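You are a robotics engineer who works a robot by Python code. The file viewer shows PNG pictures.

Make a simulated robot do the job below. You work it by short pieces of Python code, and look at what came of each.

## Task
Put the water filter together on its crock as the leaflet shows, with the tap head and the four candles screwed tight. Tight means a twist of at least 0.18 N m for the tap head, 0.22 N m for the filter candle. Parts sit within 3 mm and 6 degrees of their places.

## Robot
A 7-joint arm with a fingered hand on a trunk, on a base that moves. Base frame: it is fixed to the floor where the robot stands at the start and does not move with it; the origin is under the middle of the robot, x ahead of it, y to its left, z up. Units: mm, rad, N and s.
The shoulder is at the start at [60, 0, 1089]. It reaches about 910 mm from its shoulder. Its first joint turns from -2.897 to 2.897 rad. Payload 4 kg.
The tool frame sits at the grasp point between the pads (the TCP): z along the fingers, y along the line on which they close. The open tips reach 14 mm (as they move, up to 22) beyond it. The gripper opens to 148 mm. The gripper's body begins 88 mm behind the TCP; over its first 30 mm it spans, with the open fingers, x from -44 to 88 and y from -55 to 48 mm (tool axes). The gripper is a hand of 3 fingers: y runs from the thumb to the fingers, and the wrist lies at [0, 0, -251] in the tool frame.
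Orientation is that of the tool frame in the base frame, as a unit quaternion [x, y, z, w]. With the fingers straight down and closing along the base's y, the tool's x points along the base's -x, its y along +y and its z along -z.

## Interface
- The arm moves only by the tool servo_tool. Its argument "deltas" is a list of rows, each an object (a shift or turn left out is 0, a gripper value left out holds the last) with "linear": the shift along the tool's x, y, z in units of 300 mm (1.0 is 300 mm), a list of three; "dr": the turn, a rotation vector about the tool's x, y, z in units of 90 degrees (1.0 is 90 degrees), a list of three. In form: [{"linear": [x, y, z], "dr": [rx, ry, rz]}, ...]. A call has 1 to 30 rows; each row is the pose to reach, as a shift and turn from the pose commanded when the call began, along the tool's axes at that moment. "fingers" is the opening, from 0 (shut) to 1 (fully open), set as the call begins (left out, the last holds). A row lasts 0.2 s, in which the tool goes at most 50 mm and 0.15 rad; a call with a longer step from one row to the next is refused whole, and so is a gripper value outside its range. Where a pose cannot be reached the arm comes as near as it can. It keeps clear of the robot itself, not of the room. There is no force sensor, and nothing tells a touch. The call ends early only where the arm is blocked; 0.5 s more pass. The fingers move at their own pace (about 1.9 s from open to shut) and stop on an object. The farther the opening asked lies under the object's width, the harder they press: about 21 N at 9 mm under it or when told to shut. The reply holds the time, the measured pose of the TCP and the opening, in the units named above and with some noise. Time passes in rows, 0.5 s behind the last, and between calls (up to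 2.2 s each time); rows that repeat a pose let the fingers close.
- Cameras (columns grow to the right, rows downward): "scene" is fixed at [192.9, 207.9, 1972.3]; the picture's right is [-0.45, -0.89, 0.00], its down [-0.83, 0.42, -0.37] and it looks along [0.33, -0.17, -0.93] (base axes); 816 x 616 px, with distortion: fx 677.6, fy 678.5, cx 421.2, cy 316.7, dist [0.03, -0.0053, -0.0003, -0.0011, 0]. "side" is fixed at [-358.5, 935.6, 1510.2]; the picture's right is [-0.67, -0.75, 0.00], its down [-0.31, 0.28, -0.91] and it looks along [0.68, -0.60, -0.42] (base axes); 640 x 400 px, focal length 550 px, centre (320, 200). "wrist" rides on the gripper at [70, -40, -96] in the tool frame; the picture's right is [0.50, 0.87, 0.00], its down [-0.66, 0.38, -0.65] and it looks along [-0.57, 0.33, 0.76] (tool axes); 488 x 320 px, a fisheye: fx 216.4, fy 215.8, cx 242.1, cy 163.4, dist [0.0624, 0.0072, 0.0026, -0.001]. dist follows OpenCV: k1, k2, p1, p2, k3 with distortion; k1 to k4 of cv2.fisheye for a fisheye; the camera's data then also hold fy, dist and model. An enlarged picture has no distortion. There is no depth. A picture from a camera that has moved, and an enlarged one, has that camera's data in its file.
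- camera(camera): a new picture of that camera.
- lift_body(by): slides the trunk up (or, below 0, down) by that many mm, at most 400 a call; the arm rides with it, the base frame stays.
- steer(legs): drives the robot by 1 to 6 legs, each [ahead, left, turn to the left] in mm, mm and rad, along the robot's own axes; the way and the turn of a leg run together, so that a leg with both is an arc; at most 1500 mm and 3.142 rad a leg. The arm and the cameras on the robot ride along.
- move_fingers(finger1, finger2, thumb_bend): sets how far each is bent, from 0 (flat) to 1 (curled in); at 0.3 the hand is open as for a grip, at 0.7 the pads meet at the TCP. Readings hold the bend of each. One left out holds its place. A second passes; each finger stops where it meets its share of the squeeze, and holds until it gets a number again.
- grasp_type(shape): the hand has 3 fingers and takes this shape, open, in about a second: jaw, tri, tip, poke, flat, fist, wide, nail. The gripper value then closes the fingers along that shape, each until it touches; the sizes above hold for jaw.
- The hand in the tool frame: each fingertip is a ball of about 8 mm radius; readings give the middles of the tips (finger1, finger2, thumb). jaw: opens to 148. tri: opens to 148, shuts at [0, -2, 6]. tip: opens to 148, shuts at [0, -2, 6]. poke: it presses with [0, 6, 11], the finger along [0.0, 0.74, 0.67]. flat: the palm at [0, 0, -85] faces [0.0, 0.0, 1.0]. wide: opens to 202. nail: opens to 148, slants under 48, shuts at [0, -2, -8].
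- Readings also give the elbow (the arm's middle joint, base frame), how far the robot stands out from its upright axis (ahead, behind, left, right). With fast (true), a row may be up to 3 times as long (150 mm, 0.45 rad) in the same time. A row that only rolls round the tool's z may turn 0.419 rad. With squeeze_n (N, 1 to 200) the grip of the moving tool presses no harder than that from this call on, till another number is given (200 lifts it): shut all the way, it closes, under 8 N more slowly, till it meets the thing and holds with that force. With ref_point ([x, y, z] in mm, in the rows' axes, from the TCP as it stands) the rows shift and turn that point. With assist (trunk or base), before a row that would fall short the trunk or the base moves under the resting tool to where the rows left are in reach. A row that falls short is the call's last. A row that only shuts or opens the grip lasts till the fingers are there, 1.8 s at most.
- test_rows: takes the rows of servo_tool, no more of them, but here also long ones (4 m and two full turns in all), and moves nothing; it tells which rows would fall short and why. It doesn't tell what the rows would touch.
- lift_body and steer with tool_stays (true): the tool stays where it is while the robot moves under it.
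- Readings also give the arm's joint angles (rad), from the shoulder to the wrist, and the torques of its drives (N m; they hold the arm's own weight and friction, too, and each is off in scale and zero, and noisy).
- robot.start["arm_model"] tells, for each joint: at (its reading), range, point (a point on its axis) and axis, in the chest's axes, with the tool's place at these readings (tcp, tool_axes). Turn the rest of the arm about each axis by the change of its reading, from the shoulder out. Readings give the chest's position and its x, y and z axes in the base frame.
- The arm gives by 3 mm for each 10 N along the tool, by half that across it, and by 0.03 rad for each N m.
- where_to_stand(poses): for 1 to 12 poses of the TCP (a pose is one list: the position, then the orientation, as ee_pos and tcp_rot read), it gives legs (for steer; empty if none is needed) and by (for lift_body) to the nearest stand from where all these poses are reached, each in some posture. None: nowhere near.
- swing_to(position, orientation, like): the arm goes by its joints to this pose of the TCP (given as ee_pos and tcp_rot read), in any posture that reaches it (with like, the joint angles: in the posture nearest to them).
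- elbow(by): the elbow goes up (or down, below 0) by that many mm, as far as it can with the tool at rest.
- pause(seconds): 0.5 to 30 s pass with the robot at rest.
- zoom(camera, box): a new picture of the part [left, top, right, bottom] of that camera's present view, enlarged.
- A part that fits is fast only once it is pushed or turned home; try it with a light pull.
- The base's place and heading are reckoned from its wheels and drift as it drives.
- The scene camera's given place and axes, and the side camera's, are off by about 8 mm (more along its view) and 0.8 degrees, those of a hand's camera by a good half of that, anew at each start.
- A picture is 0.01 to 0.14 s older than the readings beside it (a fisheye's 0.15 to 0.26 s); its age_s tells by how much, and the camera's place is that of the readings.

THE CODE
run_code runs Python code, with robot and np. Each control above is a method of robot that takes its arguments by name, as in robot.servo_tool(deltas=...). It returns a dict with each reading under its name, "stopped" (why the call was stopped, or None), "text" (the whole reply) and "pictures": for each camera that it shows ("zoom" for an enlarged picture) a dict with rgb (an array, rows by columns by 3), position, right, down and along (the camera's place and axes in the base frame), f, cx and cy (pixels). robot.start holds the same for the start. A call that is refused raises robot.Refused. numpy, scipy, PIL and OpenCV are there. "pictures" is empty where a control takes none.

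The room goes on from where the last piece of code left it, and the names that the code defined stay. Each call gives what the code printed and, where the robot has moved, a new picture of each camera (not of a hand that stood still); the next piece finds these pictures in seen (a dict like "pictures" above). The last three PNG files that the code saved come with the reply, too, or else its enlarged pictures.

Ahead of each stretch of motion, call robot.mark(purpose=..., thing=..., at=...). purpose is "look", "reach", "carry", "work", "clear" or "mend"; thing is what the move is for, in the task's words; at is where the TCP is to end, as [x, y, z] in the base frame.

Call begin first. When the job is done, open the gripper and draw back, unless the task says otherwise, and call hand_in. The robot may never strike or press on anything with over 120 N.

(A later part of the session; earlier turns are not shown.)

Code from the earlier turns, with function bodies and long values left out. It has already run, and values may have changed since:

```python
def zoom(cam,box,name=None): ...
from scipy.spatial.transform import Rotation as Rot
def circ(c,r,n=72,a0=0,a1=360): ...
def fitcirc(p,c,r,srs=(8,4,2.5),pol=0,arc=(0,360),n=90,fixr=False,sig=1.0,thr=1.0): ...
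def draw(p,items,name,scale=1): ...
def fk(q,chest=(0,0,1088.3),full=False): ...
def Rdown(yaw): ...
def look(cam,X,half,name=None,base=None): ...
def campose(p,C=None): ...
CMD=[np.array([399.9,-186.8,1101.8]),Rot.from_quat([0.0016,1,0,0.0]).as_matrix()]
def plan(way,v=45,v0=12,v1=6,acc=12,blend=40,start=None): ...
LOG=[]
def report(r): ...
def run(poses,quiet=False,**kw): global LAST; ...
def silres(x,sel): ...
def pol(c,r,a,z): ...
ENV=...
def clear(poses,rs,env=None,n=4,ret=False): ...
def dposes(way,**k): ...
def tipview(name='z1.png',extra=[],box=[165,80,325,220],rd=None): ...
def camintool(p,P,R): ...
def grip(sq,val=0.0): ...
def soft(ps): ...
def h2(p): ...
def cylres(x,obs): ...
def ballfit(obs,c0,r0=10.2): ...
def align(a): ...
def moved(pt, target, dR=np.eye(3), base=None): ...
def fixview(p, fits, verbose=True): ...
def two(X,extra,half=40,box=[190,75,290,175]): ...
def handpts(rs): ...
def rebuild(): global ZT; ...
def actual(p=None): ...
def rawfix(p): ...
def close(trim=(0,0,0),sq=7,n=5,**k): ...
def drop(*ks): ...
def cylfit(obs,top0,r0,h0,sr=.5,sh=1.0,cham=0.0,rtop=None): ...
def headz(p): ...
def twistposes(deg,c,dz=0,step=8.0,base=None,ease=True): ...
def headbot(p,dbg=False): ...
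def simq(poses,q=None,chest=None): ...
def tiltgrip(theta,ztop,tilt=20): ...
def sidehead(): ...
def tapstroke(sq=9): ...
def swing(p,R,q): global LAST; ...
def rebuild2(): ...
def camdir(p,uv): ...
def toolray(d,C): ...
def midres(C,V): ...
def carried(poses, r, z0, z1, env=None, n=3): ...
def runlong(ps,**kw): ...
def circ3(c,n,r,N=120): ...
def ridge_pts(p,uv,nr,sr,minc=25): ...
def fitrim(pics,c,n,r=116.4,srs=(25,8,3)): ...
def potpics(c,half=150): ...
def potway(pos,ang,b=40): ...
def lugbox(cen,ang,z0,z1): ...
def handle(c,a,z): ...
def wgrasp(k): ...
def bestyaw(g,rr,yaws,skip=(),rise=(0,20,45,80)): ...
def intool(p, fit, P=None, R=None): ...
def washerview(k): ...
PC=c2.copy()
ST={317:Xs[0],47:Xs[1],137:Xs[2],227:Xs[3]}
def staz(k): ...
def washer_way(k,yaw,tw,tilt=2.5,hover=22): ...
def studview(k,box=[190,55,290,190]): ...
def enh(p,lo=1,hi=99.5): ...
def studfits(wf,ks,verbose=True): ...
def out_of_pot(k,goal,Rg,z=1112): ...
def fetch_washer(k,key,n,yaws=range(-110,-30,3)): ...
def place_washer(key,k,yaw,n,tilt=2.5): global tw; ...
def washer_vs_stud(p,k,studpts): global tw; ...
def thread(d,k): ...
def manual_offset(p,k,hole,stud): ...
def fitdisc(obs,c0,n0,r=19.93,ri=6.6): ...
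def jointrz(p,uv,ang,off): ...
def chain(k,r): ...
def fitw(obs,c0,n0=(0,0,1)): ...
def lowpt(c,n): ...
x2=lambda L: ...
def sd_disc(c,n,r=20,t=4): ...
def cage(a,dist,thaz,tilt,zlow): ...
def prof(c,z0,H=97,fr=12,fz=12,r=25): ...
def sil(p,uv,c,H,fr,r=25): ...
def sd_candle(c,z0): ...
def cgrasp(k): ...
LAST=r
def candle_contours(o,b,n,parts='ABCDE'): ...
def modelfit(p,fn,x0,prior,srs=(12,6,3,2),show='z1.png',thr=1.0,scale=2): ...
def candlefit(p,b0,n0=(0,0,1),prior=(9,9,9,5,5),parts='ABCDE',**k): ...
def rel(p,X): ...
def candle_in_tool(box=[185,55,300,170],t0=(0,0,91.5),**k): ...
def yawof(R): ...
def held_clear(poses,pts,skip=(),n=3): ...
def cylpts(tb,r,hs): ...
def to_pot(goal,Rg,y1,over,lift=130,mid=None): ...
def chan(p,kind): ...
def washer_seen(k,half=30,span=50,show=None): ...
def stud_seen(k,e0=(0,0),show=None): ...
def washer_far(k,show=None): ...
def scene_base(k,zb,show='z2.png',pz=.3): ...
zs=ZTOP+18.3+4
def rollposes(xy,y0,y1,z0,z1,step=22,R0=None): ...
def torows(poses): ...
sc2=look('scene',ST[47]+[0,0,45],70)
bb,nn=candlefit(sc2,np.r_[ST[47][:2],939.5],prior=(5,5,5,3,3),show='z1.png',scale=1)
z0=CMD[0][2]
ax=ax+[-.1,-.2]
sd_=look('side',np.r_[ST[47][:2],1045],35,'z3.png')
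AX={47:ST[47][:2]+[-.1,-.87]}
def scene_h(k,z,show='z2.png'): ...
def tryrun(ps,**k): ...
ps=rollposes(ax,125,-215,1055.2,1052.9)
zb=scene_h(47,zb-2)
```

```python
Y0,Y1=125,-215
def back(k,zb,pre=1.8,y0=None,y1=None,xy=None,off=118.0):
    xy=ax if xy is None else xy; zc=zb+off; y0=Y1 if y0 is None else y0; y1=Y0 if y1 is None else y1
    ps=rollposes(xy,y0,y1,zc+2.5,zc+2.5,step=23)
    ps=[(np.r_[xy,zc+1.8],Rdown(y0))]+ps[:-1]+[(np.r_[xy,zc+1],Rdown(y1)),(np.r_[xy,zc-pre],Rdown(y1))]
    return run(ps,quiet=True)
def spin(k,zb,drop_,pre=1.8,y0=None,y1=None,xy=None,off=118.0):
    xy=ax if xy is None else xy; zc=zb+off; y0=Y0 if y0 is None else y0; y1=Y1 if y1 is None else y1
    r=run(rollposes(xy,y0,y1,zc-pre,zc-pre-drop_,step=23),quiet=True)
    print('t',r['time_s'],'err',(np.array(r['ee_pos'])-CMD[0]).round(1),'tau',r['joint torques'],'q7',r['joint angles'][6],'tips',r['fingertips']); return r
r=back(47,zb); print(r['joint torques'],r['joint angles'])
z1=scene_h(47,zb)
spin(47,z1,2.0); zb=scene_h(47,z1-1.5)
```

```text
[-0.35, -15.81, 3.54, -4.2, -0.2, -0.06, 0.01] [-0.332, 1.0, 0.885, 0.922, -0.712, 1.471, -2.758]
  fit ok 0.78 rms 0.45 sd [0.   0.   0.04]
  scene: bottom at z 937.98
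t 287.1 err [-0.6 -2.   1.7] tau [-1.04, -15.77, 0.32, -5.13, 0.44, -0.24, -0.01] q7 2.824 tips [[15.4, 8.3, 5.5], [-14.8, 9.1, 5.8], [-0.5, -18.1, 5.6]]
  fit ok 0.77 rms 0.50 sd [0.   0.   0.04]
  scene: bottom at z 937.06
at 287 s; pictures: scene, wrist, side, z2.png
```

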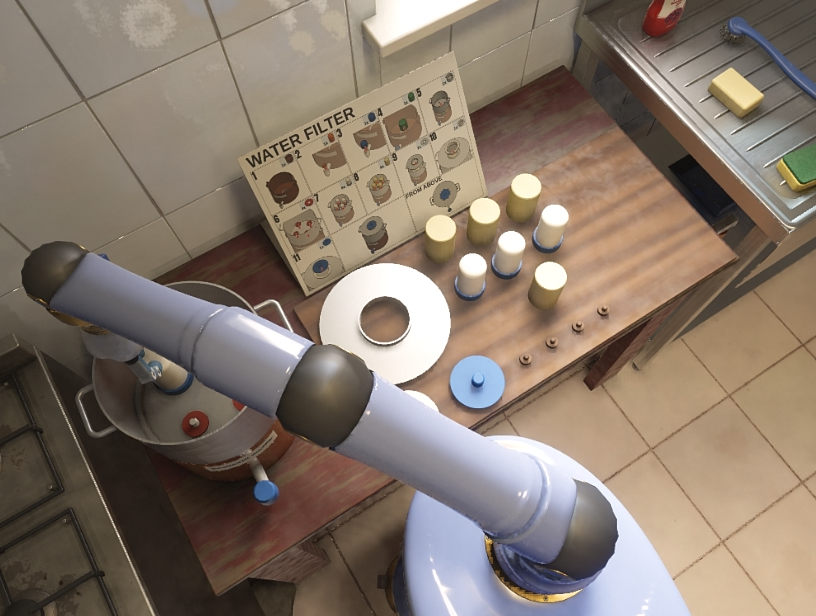

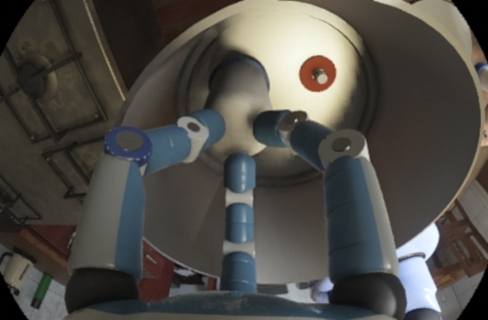

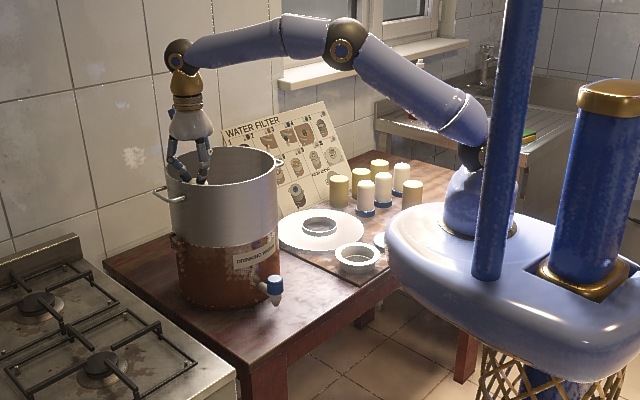

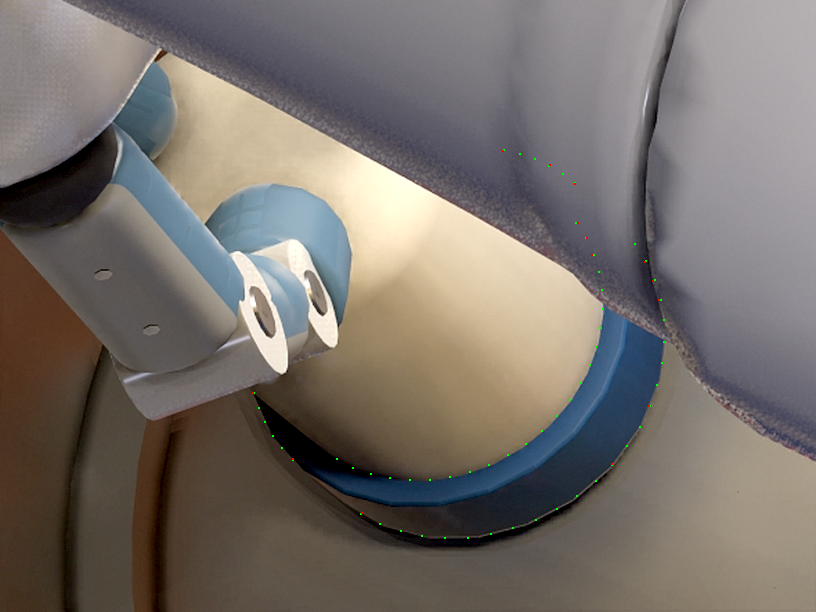

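```python
r=back(47,zb,pre=3.6); print(r['joint torques'],np.array(r['ee_pos'])-CMD[0])
spin(47,zb,2.0,pre=3.6); zb=scene_h(47,zb-1.5)
```

```text
[0.2, -14.28, 2.61, -3.35, -0.12, -0.15, 0.02] [-0.21 -1.    2.74]
t 294.6 err [-0.9 -0.8  2.7] tau [-1.49, -13.81, 0.45, -4.17, 0.47, -0.08, 0.04] q7 2.808 tips [[16.1, 8.3, 5.7], [-16.4, 8.4, 6.1], [-0.5, -18.1, 5.6]]
  fit ok 0.72 rms 0.51 sd [0.   0.   0.04]
  scene: bottom at z 935.43
at 295 s; pictures: scene, wrist, side, z2.png
```

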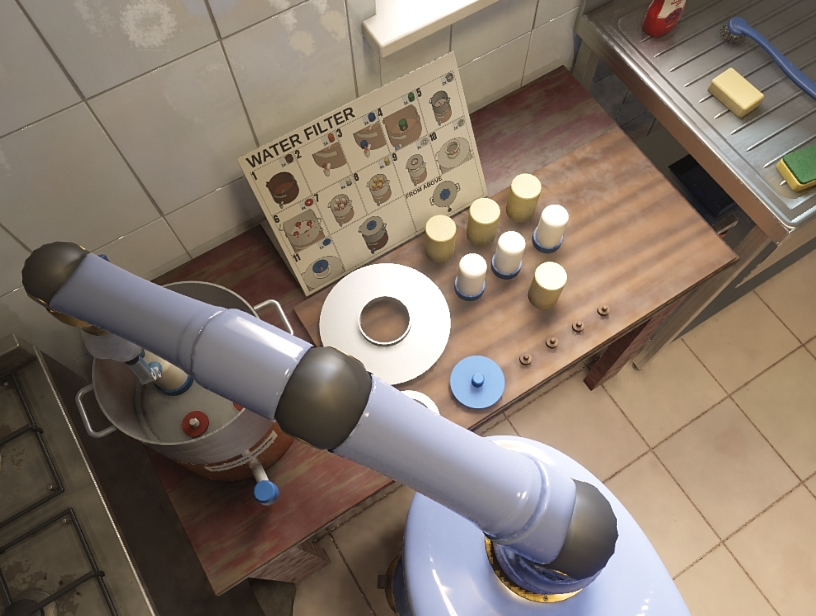

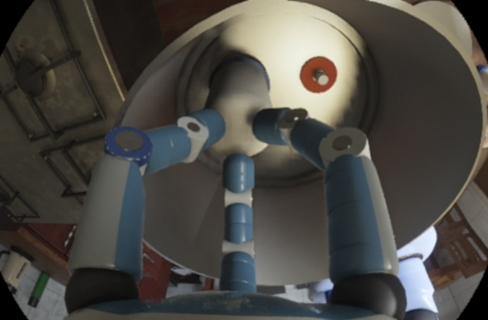

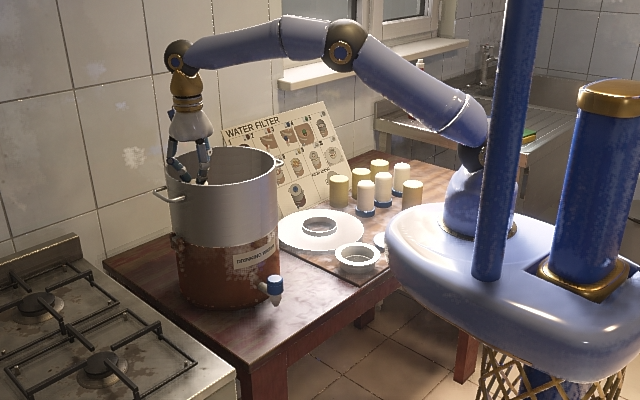

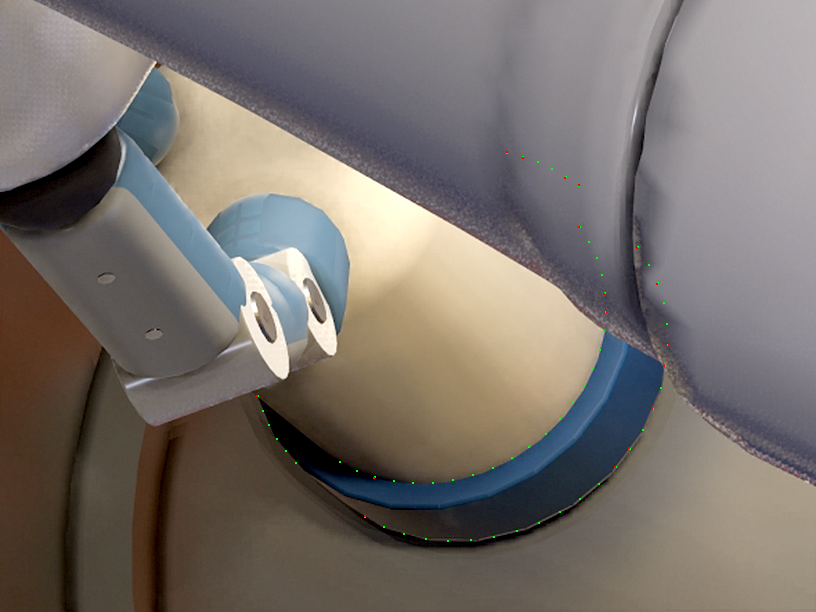

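```python
r=back(47,zb,pre=5); print(r['joint torques'],np.array(r['ee_pos'])-CMD[0])
spin(47,zb,2.0,pre=5); zb=scene_h(47,zb-1.8)
```

```text
[0.7, -12.98, 2.18, -2.54, -0.24, -0.22, -0.06] [-1.31 -0.3   3.57]
t 302.3 err [-0.8 -0.4  5.3] tau [-0.55, -12.23, -0.03, -4.16, 0.21, -0.74, 0.04] q7 2.794 tips [[16.2, 8.3, 6.2], [-13.6, 8.8, 6.1], [0.5, -18.6, 5.8]]
  fit ok 0.73 rms 0.49 sd [0.   0.   0.05]
  scene: bottom at z 933.94
at 302 s; pictures: scene, wrist, side, z2.png
```

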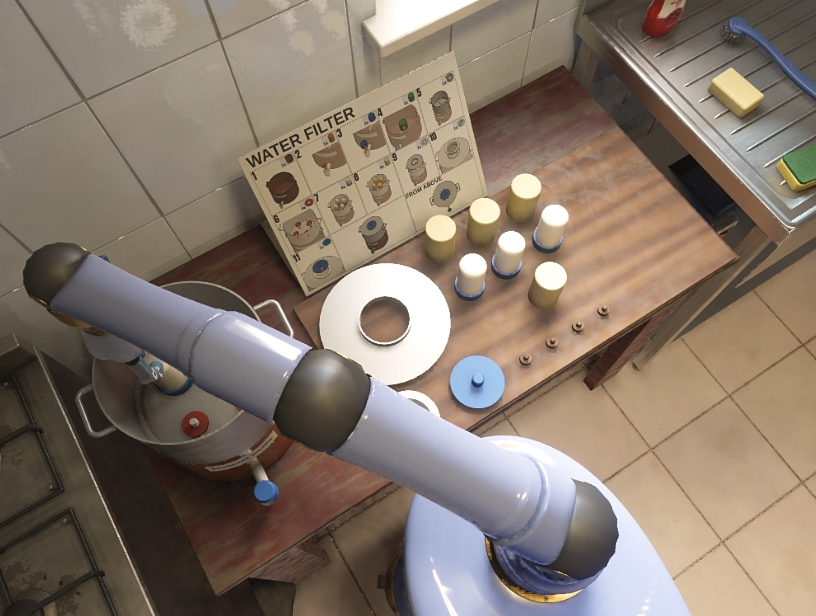

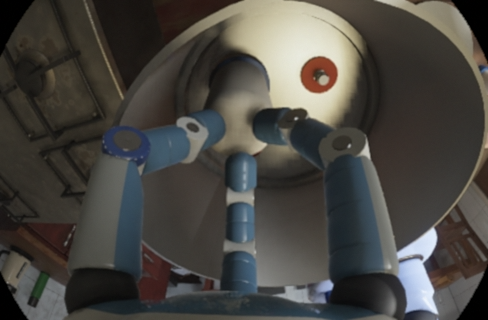

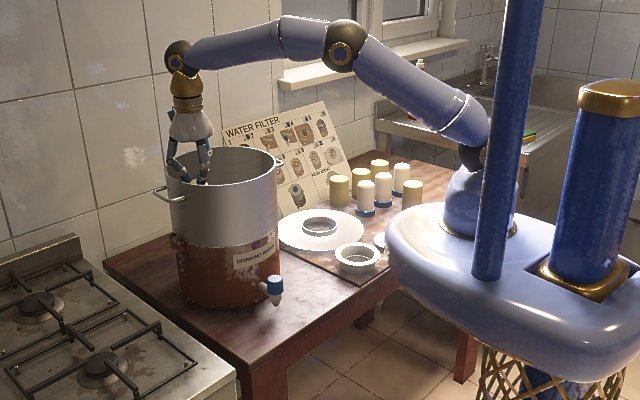

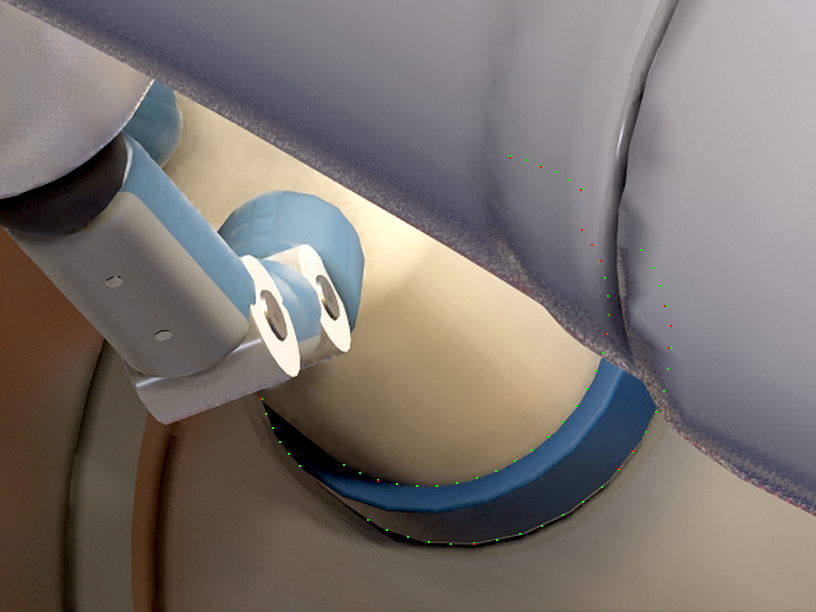

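```python
r=back(47,zb,pre=4.2); print(r['joint torques'],np.array(r['ee_pos'])-CMD[0]); z1=scene_h(47,zb)
spin(47,zb,1.7,pre=4.2); zb=scene_h(47,zb-1.5)
```

```text
[-0.03, -13.38, 2.26, -3.27, -0.2, -0.09, -0.05] [-1.11  0.1   3.76]
  fit ok 0.78 rms 0.51 sd [0.   0.02 0.05]
  scene: bottom at z 933.76
t 309.9 err [-0.6 -0.1  3.7] tau [-0.33, -13.1, -0.47, -3.11, 0.04, 0.05, 0.15] q7 2.787 tips [[20.9, 8.0, 6.6], [-17.5, 12.9, 6.3], [0.2, -19.3, 6.1]]
  fit ok 0.57 rms 0.61 sd [0.   0.   0.07]
  scene: bottom at z 934.18
at 310 s; pictures: scene, wrist, side, z2.png
```

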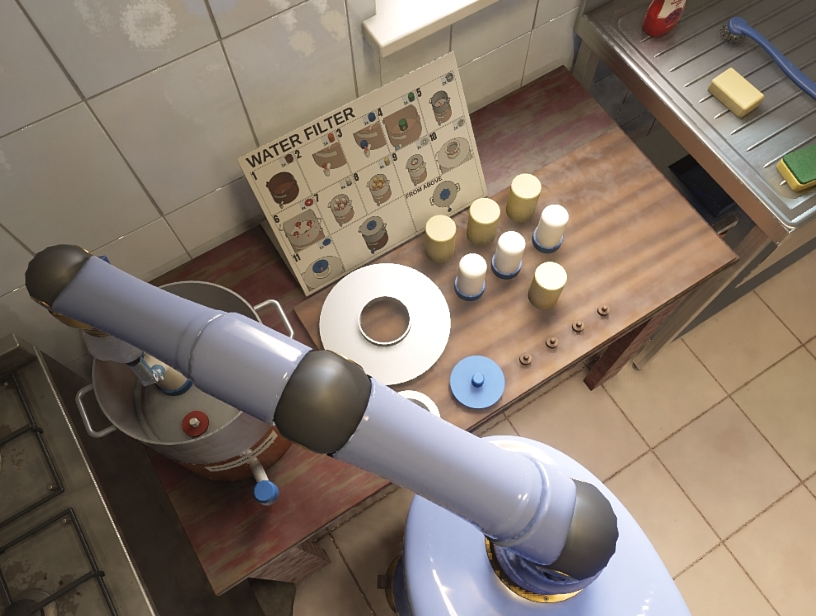

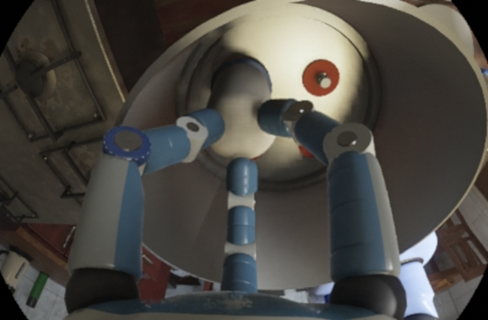

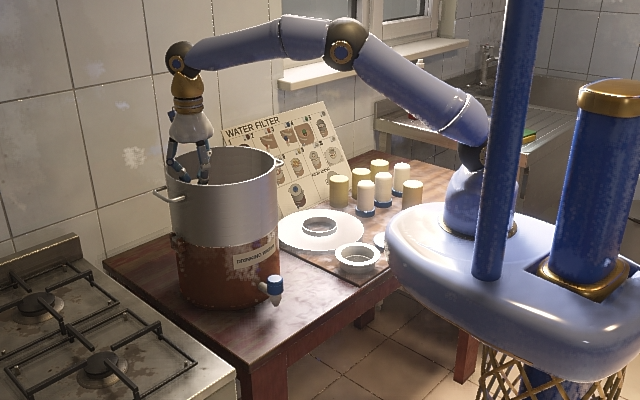

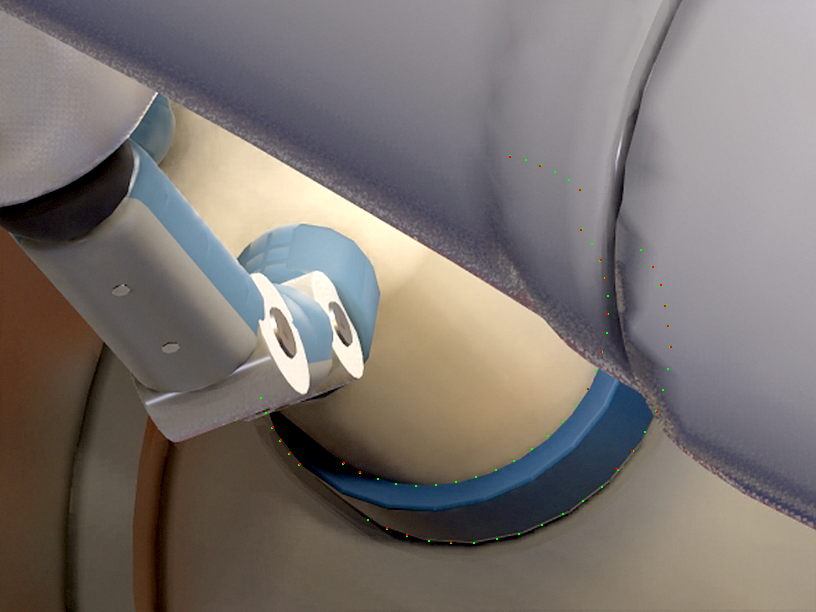

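```python
def sidegrip(k,zb,ys,xy=None,lift=True):
    xy=ax if xy is None else xy; y0=YAW[0]; zc=zb+118
    if lift: run([(np.r_[xy,zc+1.5],Rdown(y0))]+rollposes(xy,y0,ys,zc+2,zc+2,step=22),quiet=True)
    zg=zb+82+10.5
    ps=[(np.r_[xy,z],Rdown(ys)) for z in (zc+1.5,zc-5,zc-16,zg+1.5,zg)]
    run(ps,fingers=51/148,quiet=True); YAW[0]=ys
YAW=[-215]
print(clear([(np.r_[ST[47][:2],1025.5],Rdown(y)) for y in (-156,)],33.5,ret=True)[:2], clear([(np.r_[ST[47][:2],1025.5],Rdown(y)) for y in (-174,)],30.5,ret=True)[:2])
sidegrip(47,933.3,-157)
tb,tn,p=candle_in_tool([172,60,308,196],t0=(0,0,92.5),prior=(5,5,2,.15,.15)); report(LAST)
```

```text
[(2.1, 'pot2', 'f0p', 0), (17.5, 'ha', 'f2m', 0)] [(-0.4, 'pot2', 'f2p', 0), (13.8, 'ha', 'f2m', 0)]
  fit ok 0.72 rms 0.51 sd [0.04 0.05 0.07 0.05 0.09]
  candle in tool: bottom [ 1.03  0.34 92.13] at tips [ 1.17  0.04 11.13] tilt 0.24
t 313.4 pos [ 648.   397.5 1027.1] err [0.19 0.4  1.3 ] rot err deg [ 0.07  0.25 -0.04] w 49.9 stop None
   q [-0.693, 0.887, -0.009, 0.974, 0.009, 1.285, 1.85] tau [0.12, -17.99, 0.12, -5.84, -0.01, -0.06, -0.02] chest z 1149.9
   tips [[29.5, 17.0, 5.4], [-29.1, 17.3, 5.4], [-0.3, -32.8, 6.1]] bend [0.56, 0.56, 0.57]
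at 313 s; pictures: scene, wrist, side, z1.png
```

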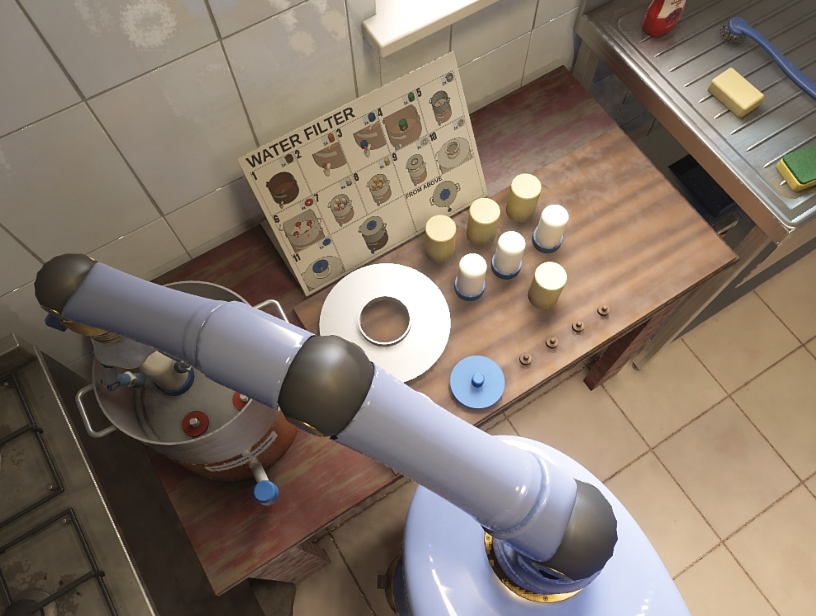

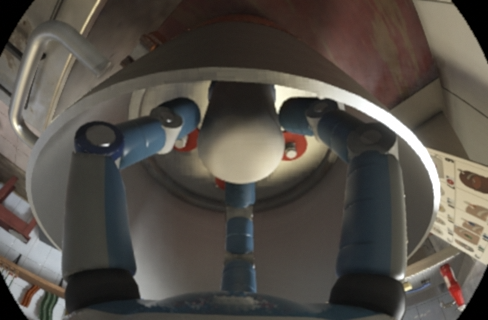

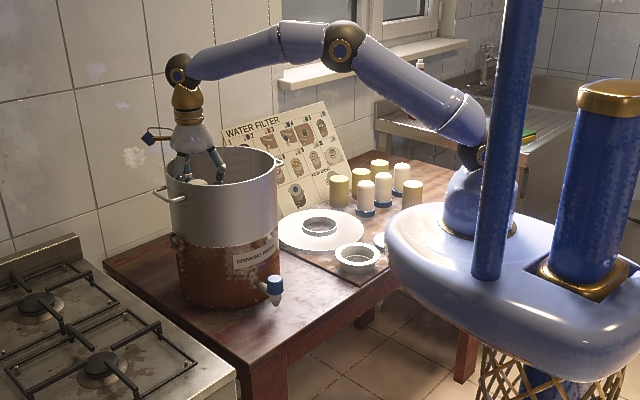

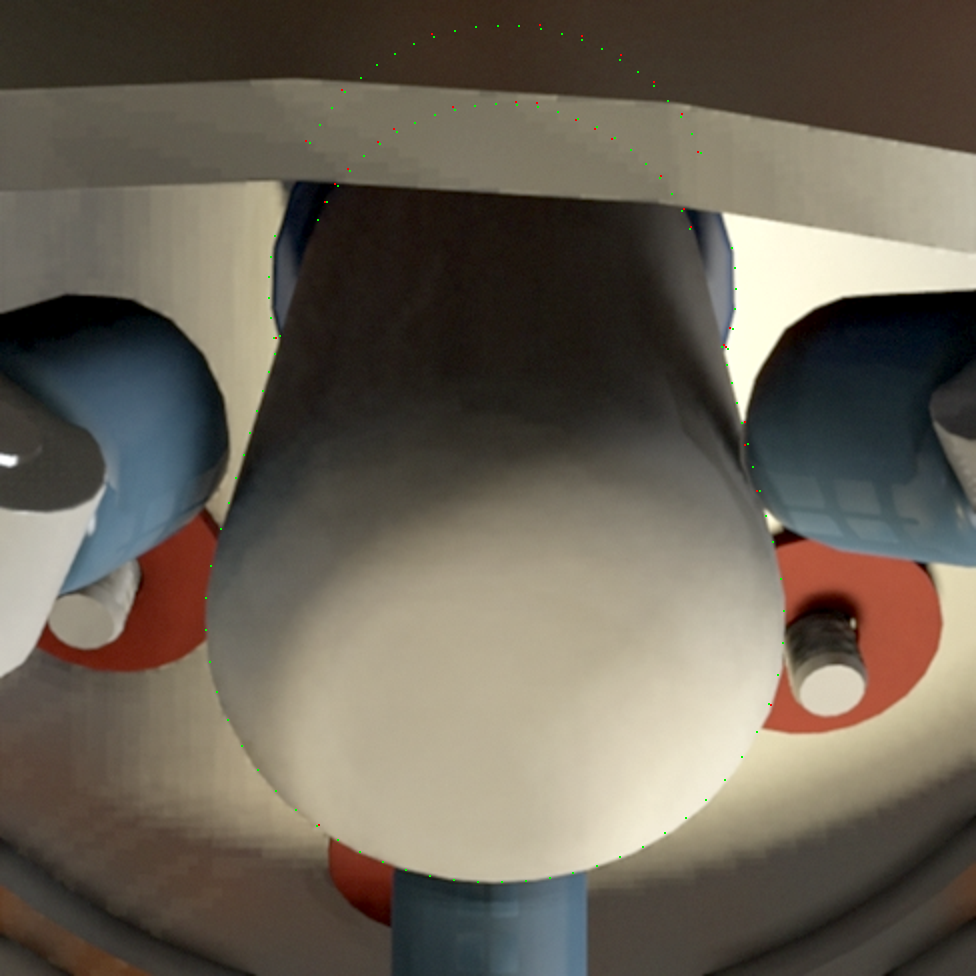

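```python
GC=np.array([-.85,.4,0])
t=tb+tn*81; P0=CMD[0]+CMD[1]@np.r_[(t-GC)[:2]*.85,0]; R0=CMD[1].copy(); cen=P0+R0@GC
ps=[(P0,R0)]*3+twistposes(-15,cen,dz=-.1,step=3,base=(P0,R0))
run(ps,fingers=0.0,squeeze_n=200); YAW[0]=-172
zb=scene_h(47,933.8)
```

```text
t 315.5 pos [ 648.   398.1 1026. ] err [-1.44  0.23  0.3 ] rot err deg [-0.1  -0.24  0.38] w 42.4 stop None
   q [-0.721, 0.888, -0.063, 0.972, 0.047, 1.281, 2.089] tau [0.46, -18.72, -0.7, -6.58, 0.09, -0.66, 0.23] chest z 1150.0
   tips [[25.2, 9.4, 4.1], [-22.1, 15.0, 4.9], [-0.4, -25.3, 3.5]] bend [0.6, 0.6, 0.59]
  fit ok 0.73 rms 0.48 sd [0.   0.   0.05]
  scene: bottom at z 935.13
at 315 s; pictures: scene, wrist, side, z2.png
```

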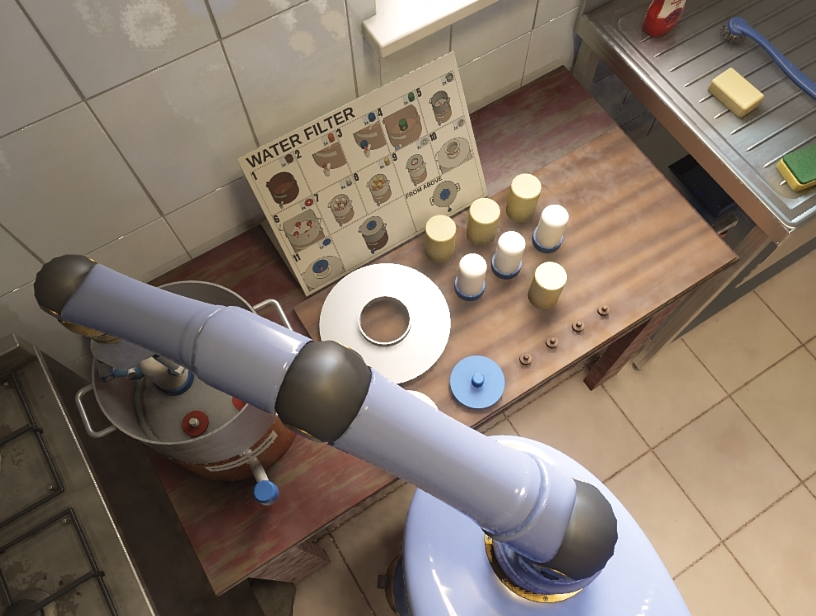

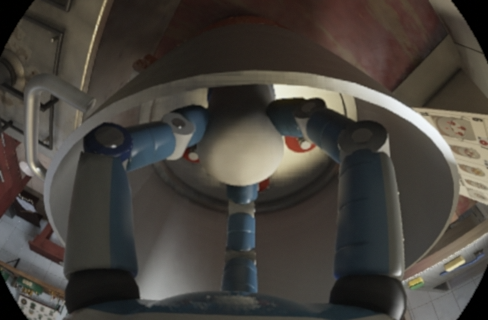

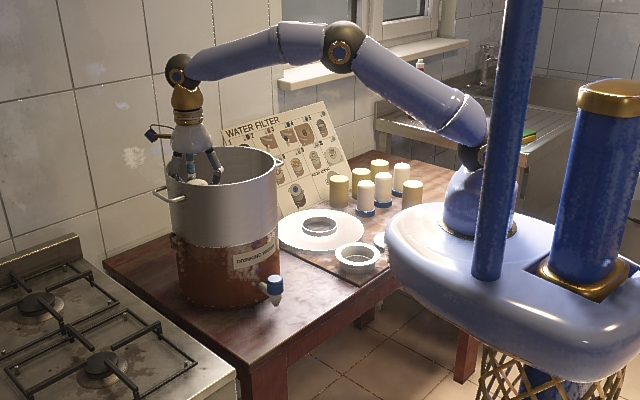

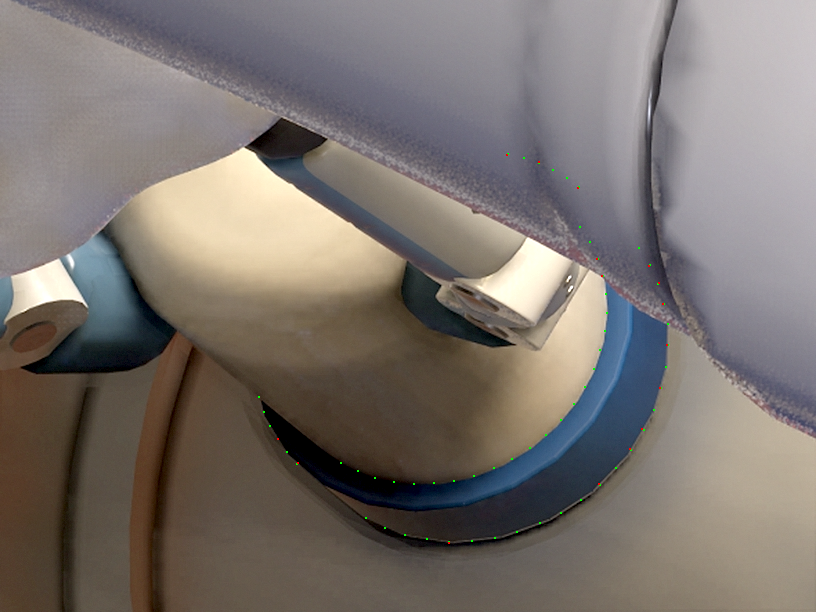

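```python
def retwist(cen,backdeg,fwd,dz=0):
    P,R=CMD[0].copy(),CMD[1].copy()
    ps=twistposes(backdeg,cen,step=6); run(ps[:1]+ps,fingers=49/148,quiet=True)
    P,R=CMD[0].copy(),CMD[1].copy()
    r=run([(P,R)]*2+[(a+[0,0,dz],b) for a,b in twistposes(-fwd,cen,step=3.5)],fingers=0.0,squeeze_n=200); YAW[0]+=backdeg-fwd; return r
cen=cen+[-.6,-.3,0]
retwist(cen,17,17.5,dz=-.6)
zb=scene_h(47,933.8)
```

```text
t 318.8 pos [ 648.2  396.7 1025.2] err [-1.25 -1.16  0.1 ] rot err deg [0.1  0.24 0.65] w 44.6 stop None
   q [-0.703, 0.894, -0.031, 0.962, 0.026, 1.29, 2.101] tau [1.26, -18.01, -0.68, -6.77, -0.16, -0.52, 0.43] chest z 1148.6
   tips [[26.2, 9.7, 4.7], [-23.6, 16.4, 5.0], [-0.5, -28.1, 5.1]] bend [0.6, 0.59, 0.58]
  fit ok 0.82 rms 0.53 sd [0.   0.   0.04]
  scene: bottom at z 935.08
at 319 s; pictures: scene, wrist, side, z2.png
```

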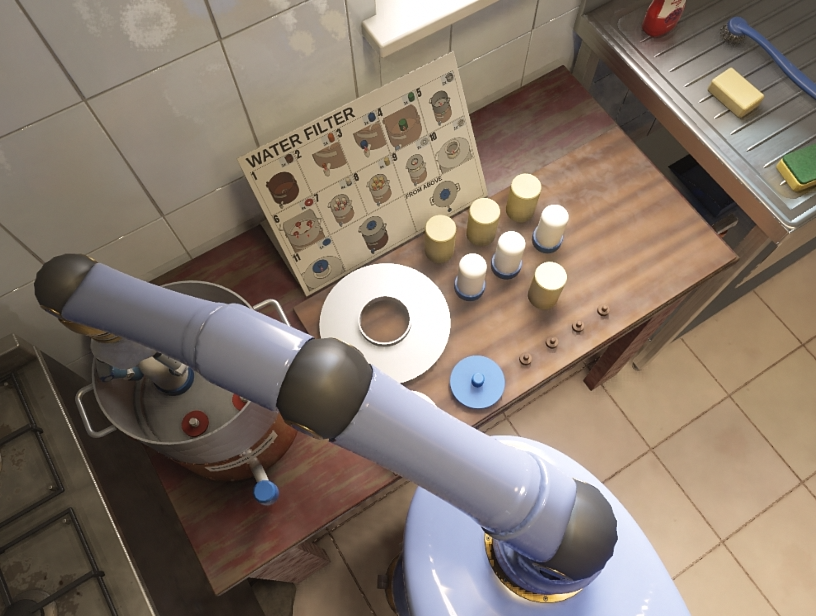

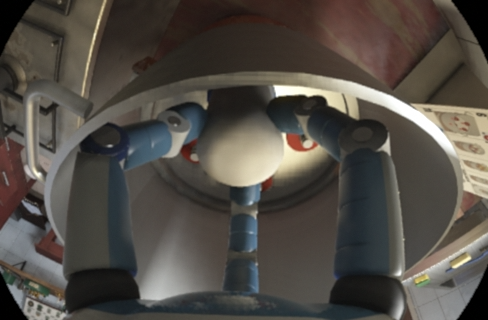

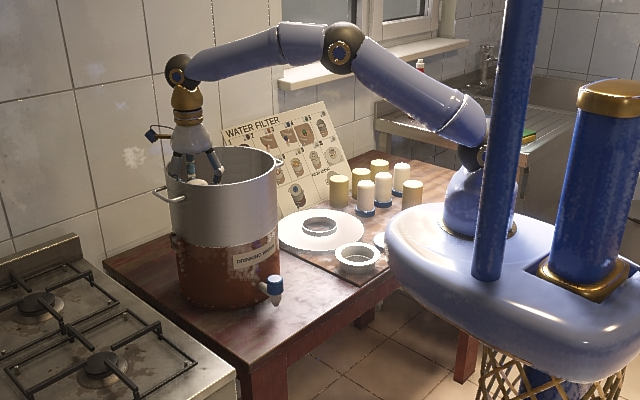

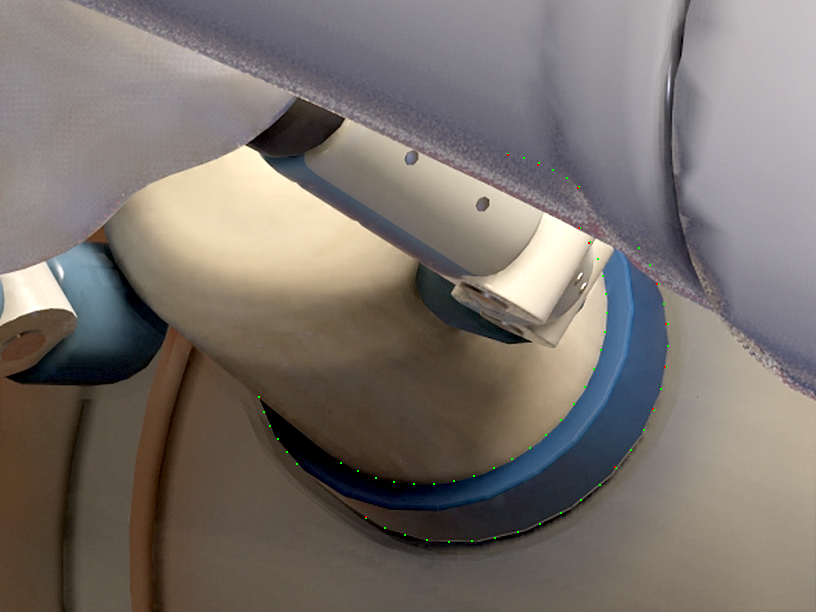

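```python
P,R=actual(); K=P+R@chain(2,28.1)[1]; print(K,np.hypot(*(K-PC)[:2]))
a=look('scene',K,35); draw(enh(a),[K[None],circ(np.r_[PC[:2],K[2]],114.8,360)],'z1.png',1)
b=look('side',K,35); draw(enh(b),[K[None],circ(np.r_[PC[:2],1074.4],114.8,360)],'z2.png',1)
c=zoom('wrist',[50,80,170,200]); draw(enh(c),[K[None],circ(np.r_[PC[:2],1074.4],114.8,360),(circ(np.r_[PC[:2],K[2]],114.8,360),(255,0,0))],'z3.png',2)
```

```text
[ 640.04  455.23 1065.9 ] 105.15930538408708
at 319 s; pictures: z1.png, z2.png, z3.png
```

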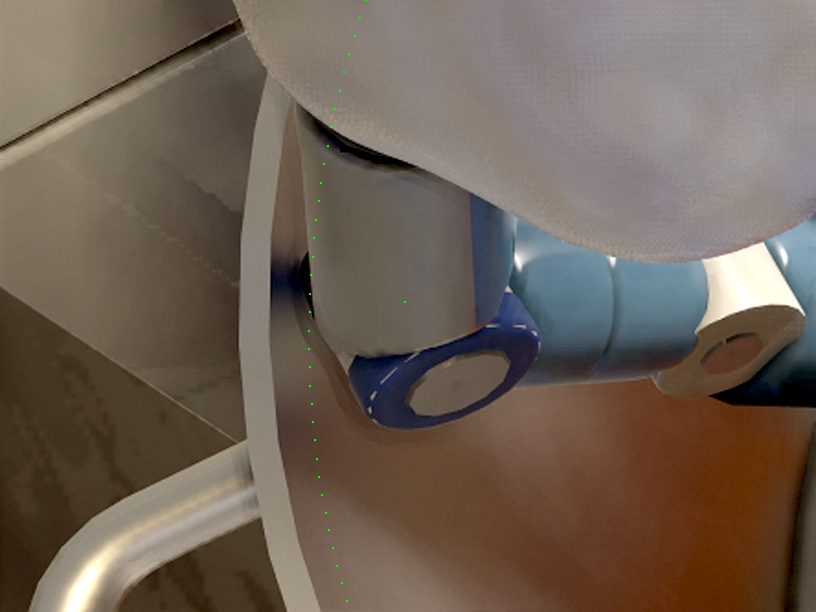

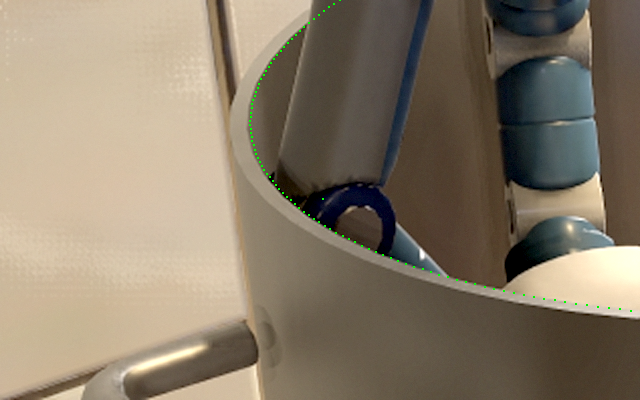

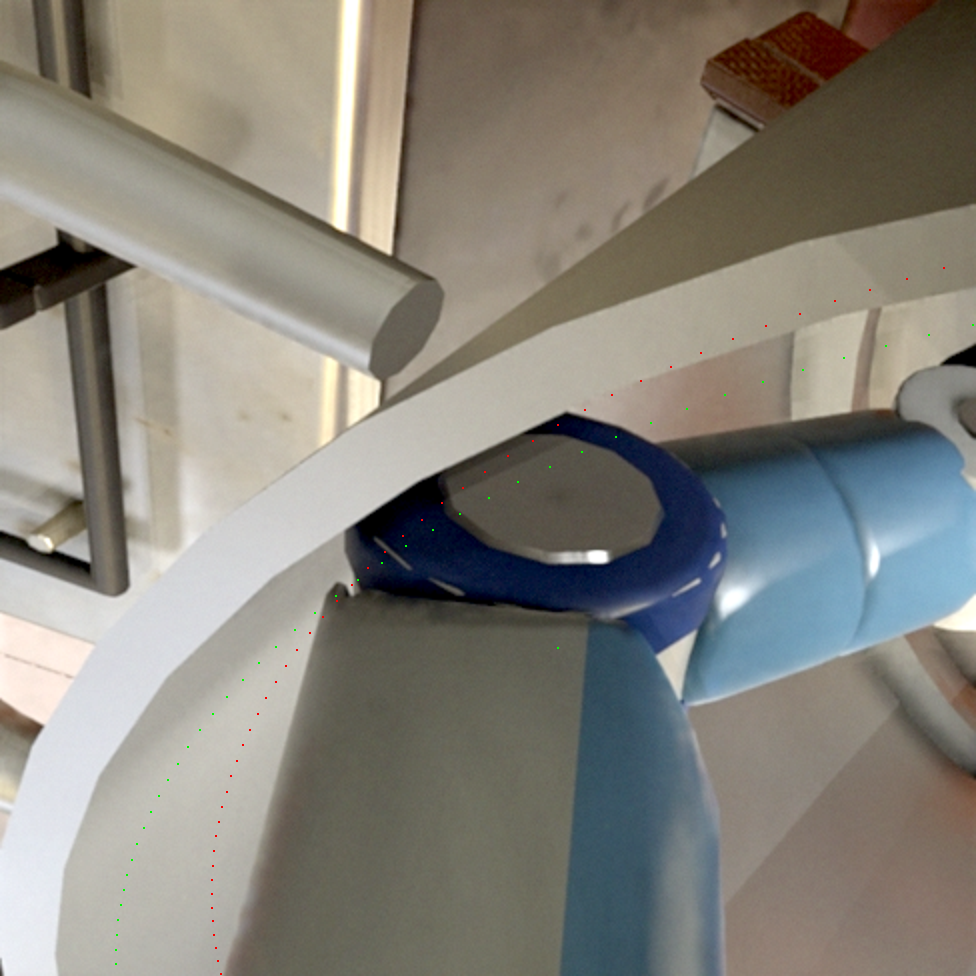

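```python
run(twistposes(3,cen,step=3)+[twistposes(3,cen,step=3)[-1]]); YAW[0]+=3
a=look('scene',K,35,'z1.png')
```

```text
t 319.5 pos [ 650.   397.5 1025.1] err [ 0.6  -0.43  0.  ] rot err deg [-0.12  0.1   0.64] w 44.8 stop None
   q [-0.696, 0.895, -0.021, 0.96, 0.021, 1.292, 2.053] tau [1.75, -17.6, -0.77, -6.37, -0.31, -0.14, 0.39] chest z 1148.6
   tips [[24.0, 11.8, 5.3], [-24.0, 16.3, 5.3], [0.1, -28.6, 5.3]] bend [0.6, 0.59, 0.58]
at 320 s; pictures: scene, wrist, side, z1.png
```

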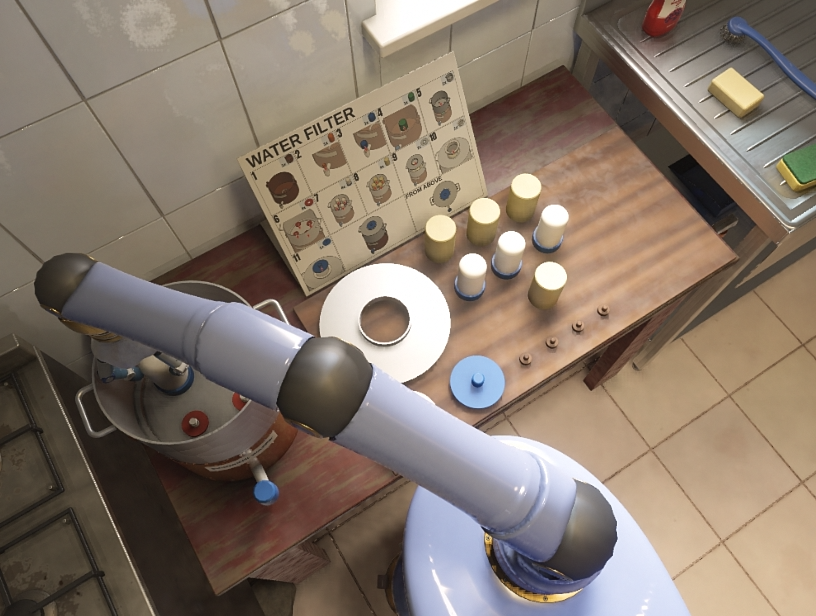

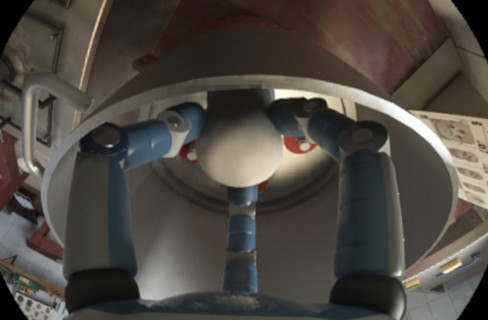

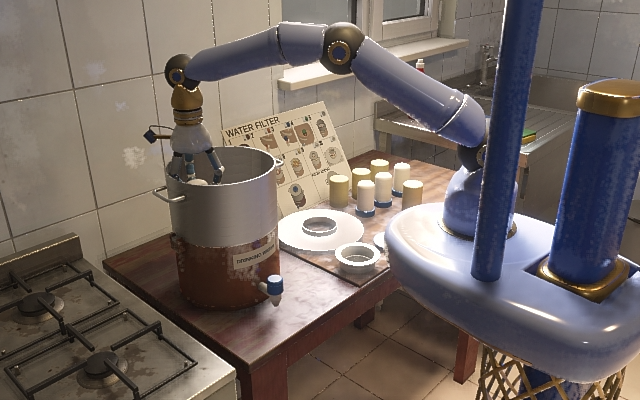

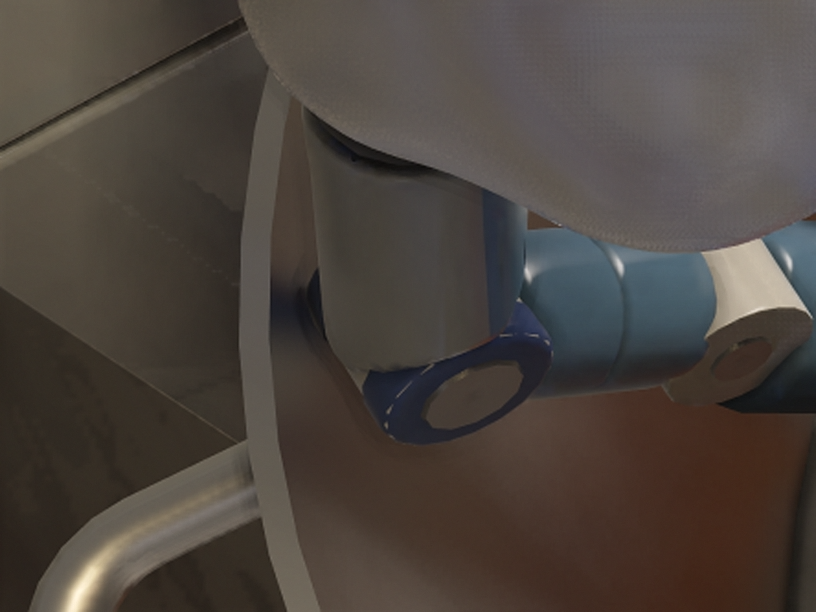

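```python
def Yway(pts,y0,y1):
    return [(np.array(p,float),Rdown(y0+f*(y1-y0)),b) for p,f,b in pts]
def leave_and_reach(k,ycen,key,g,yg,name,prev,width=58,rr=37,up=78):
    P,R=CMD[0].copy(),CMD[1].copy(); y0=YAW[0]; inw=pol((0,0),-1,staz(k),0)
    robot.mark(purpose='clear',thing=prev,at=(P+[0,0,up]).round().tolist())
    a=[(P+[0,0,0],Rdown(y0+.6*(ycen-y0))),(P+[0,0,5]+inw*.5,Rdown(ycen)),(P+[0,0,18]+inw*1.5,Rdown(ycen))]
    sv=[CMD[0].copy(),CMD[1].copy()]; CMD[0],CMD[1]=a[-1][0].copy(),a[-1][1].copy()
    way=Yway([(P+[0,0,up+22]+inw*12,0.02,35),((575,150,1120),.5,90),(g+[0,12,115],.97,55),(g+[0,0,35],1,15)],ycen,yg)+[(g,Rdown(yg))]
    env={k_:v for k_,v in ENV.items() if k_ not in (key,'tray')}
    o=clear(dposes(way),rr,env=env,ret=True); print(o[:4]); assert o[0][0]>1.5
    ps=soft(plan(way,v=48,v0=22,v1=2,acc=13)); CMD[0],CMD[1]=sv; Q=simq(a+ps); assert Q[:,7].max()<1 and np.abs(Q[:,6]).max()<2.95; print(len(ps))
    if len(a+ps)<=30:
        robot.mark(purpose='reach',thing=name,at=g.round().tolist()); run(a+ps,fingers=width/148,squeeze_n=14)
    else:
        run(a,fingers=width/148,squeeze_n=14,quiet=True); robot.mark(purpose='reach',thing=name,at=g.round().tolist()); run(ps)
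    YAW[0]=yg
ENV['on47']=sd_candle(ST[47],932)
print(clear([(np.r_[ST[47][:2],1025.5],Rdown(y)) for y in (-163,-166)],36,ret=True)[:2])
leave_and_reach(47,-163,'c1',cgrasp('c1')-Rdown(-50)@GC,-50,'filter candle 2','filter candle 1',width=56,rr=36)
tb,tn,p=candle_in_tool([178,60,302,190],prior=(5,5,2,.2,.2))
zs_=look('scene',PC-[0,0,120],120,'z2.png')
def restud(keys):
    for k in keys:
        g=fitcirc(zs_,ST[k],5.0,srs=(6,3,2),thr=1.0,n=40); print(k,(g['c']-ST[k]).round(2),round(g['r'],2),g['frac'])
restud((137,227,317))
```

```text
[(1.6, 'pot2', 'f2p', 1), (3.2, 'on47', 'f2d', 1)]
[(6.3, 'on47', 'f2d', 0), (6.3, 'pot2', 'f0m', 0), (19.2, 'ha', 'f2d', 0), (23.4, 'sl1', 'f1d', 60)]
Traceback (most recent call last):
  File "code49", line 16, in simq
    q,e=ik(p,R,q,chest); Q.append(np.r_[q,e])
        ~~^^^^^^^^^^^^^
  File "code14", line 20, in ik
    s=least_squares(f,np.clip(q0,RNG[:,0]+1e-3,RNG[:,1]-1e-3),bounds=(RNG[:,0],RNG[:,1]))
  File "code14", line 19, in f
    a,b=fk(q,chest); return np.r_[a-p,300*Rot.from_matrix(b@R.T).as_rotvec(),1.0*(q-q0)]
        ~~^^^^^^^^^
  File "code14", line 9, in fk
    pts.append(R@AP[i]+t); axs.append(R@AX[i])
                                        ~~^^^
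KeyError: 0
at 320 s; pictures: none, as the robot has not moved
```

```python
am=robot.start['arm_model']
CAX=AX; AX=np.array(am['axis'],float); AX/=np.linalg.norm(AX,axis=1)[:,None]
print(fk(np.array(LAST['joint angles']),LAST['chest position'])[0],LAST['ee_pos'],CMD[0],YAW,yawof(CMD[1]))
def scene_h(k,z,show='z2.png'):
    sc_=look('scene',ST[k]+[0,0,20],50); o,_=campose(sc_)
    x=modelfit(sc_,lambda v:candle_contours(o,v,np.array([0,0,1.]),'ABC'),[*CAX[k],z],(.01,.01,20),show=show,scale=1); print('  scene: bottom at z %.2f'%x[2]); return x[2]
assert np.linalg.norm(CMD[0]-LOG[-1][0])<1e-6
leave_and_reach(47,-163,'c1',cgrasp('c1')-Rdown(-50)@GC,-50,'filter candle 2','filter candle 1',width=56,rr=36)
tb,tn,p=candle_in_tool([178,60,302,190],prior=(5,5,2,.2,.2))
zs_=look('scene',PC-[0,0,120],120,'z2.png')
def restud(keys):
    for k in keys:
        g=fitcirc(zs_,ST[k],5.0,srs=(6,3,2),thr=1.0,n=40); print(k,(g['c']-ST[k]).round(2),round(g['r'],2),g['frac'])
restud((137,227,317))
```

```text
[ 647.81  399.92 1024.5 ] [650.0, 397.5, 1025.1] [ 649.4   397.93 1025.1 ] [-169.5] -169.5
[(6.3, 'on47', 'f2d', 0), (6.3, 'pot2', 'f0m', 0), (19.2, 'ha', 'f2d', 0), (23.4, 'sl1', 'f1d', 60)]
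q min [-0.69  0.23 -0.01  0.87 -0.1   0.63 -0.94] 
q max [0.38 0.89 0.09 1.86 0.01 1.47 2.   0.  ] 
max step [0.1  0.13 0.02 0.18 0.02 0.09 0.24]
21
t 324.5 pos [ 633.5 -131.9  877.2] err [ 0.11 -0.99  0.5 ] rot err deg [-0.21  0.1  -0.05] w 54.7 stop None
   q [0.356, 0.756, 0.063, 1.765, -0.077, 0.623, -0.944] tau [0.06, -15.75, 0.3, -4.11, -0.04, -0.03, 0.02] chest z 1148.6
   tips [[30.9, 17.7, 6.3], [-30.9, 18.2, 5.7], [0.1, -35.5, 6.2]] bend [0.55, 0.55, 0.55]
  fit ok 0.91 rms 0.48 sd [0.03 0.04 0.06 0.06 0.06]
  candle in tool: bottom [-0.31 -0.11 90.47] at tips [-0.47 -0.23  9.47] tilt 0.14
137 [ 1.22 -0.04  0.  ] 5.0 0.85
227 [ 1.09 -0.03  0.  ] 4.97 0.95
317 [ 1.09 -0.17  0.  ] 4.98 0.925
at 325 s; pictures: scene, wrist, side, z1.png, z2.png
```

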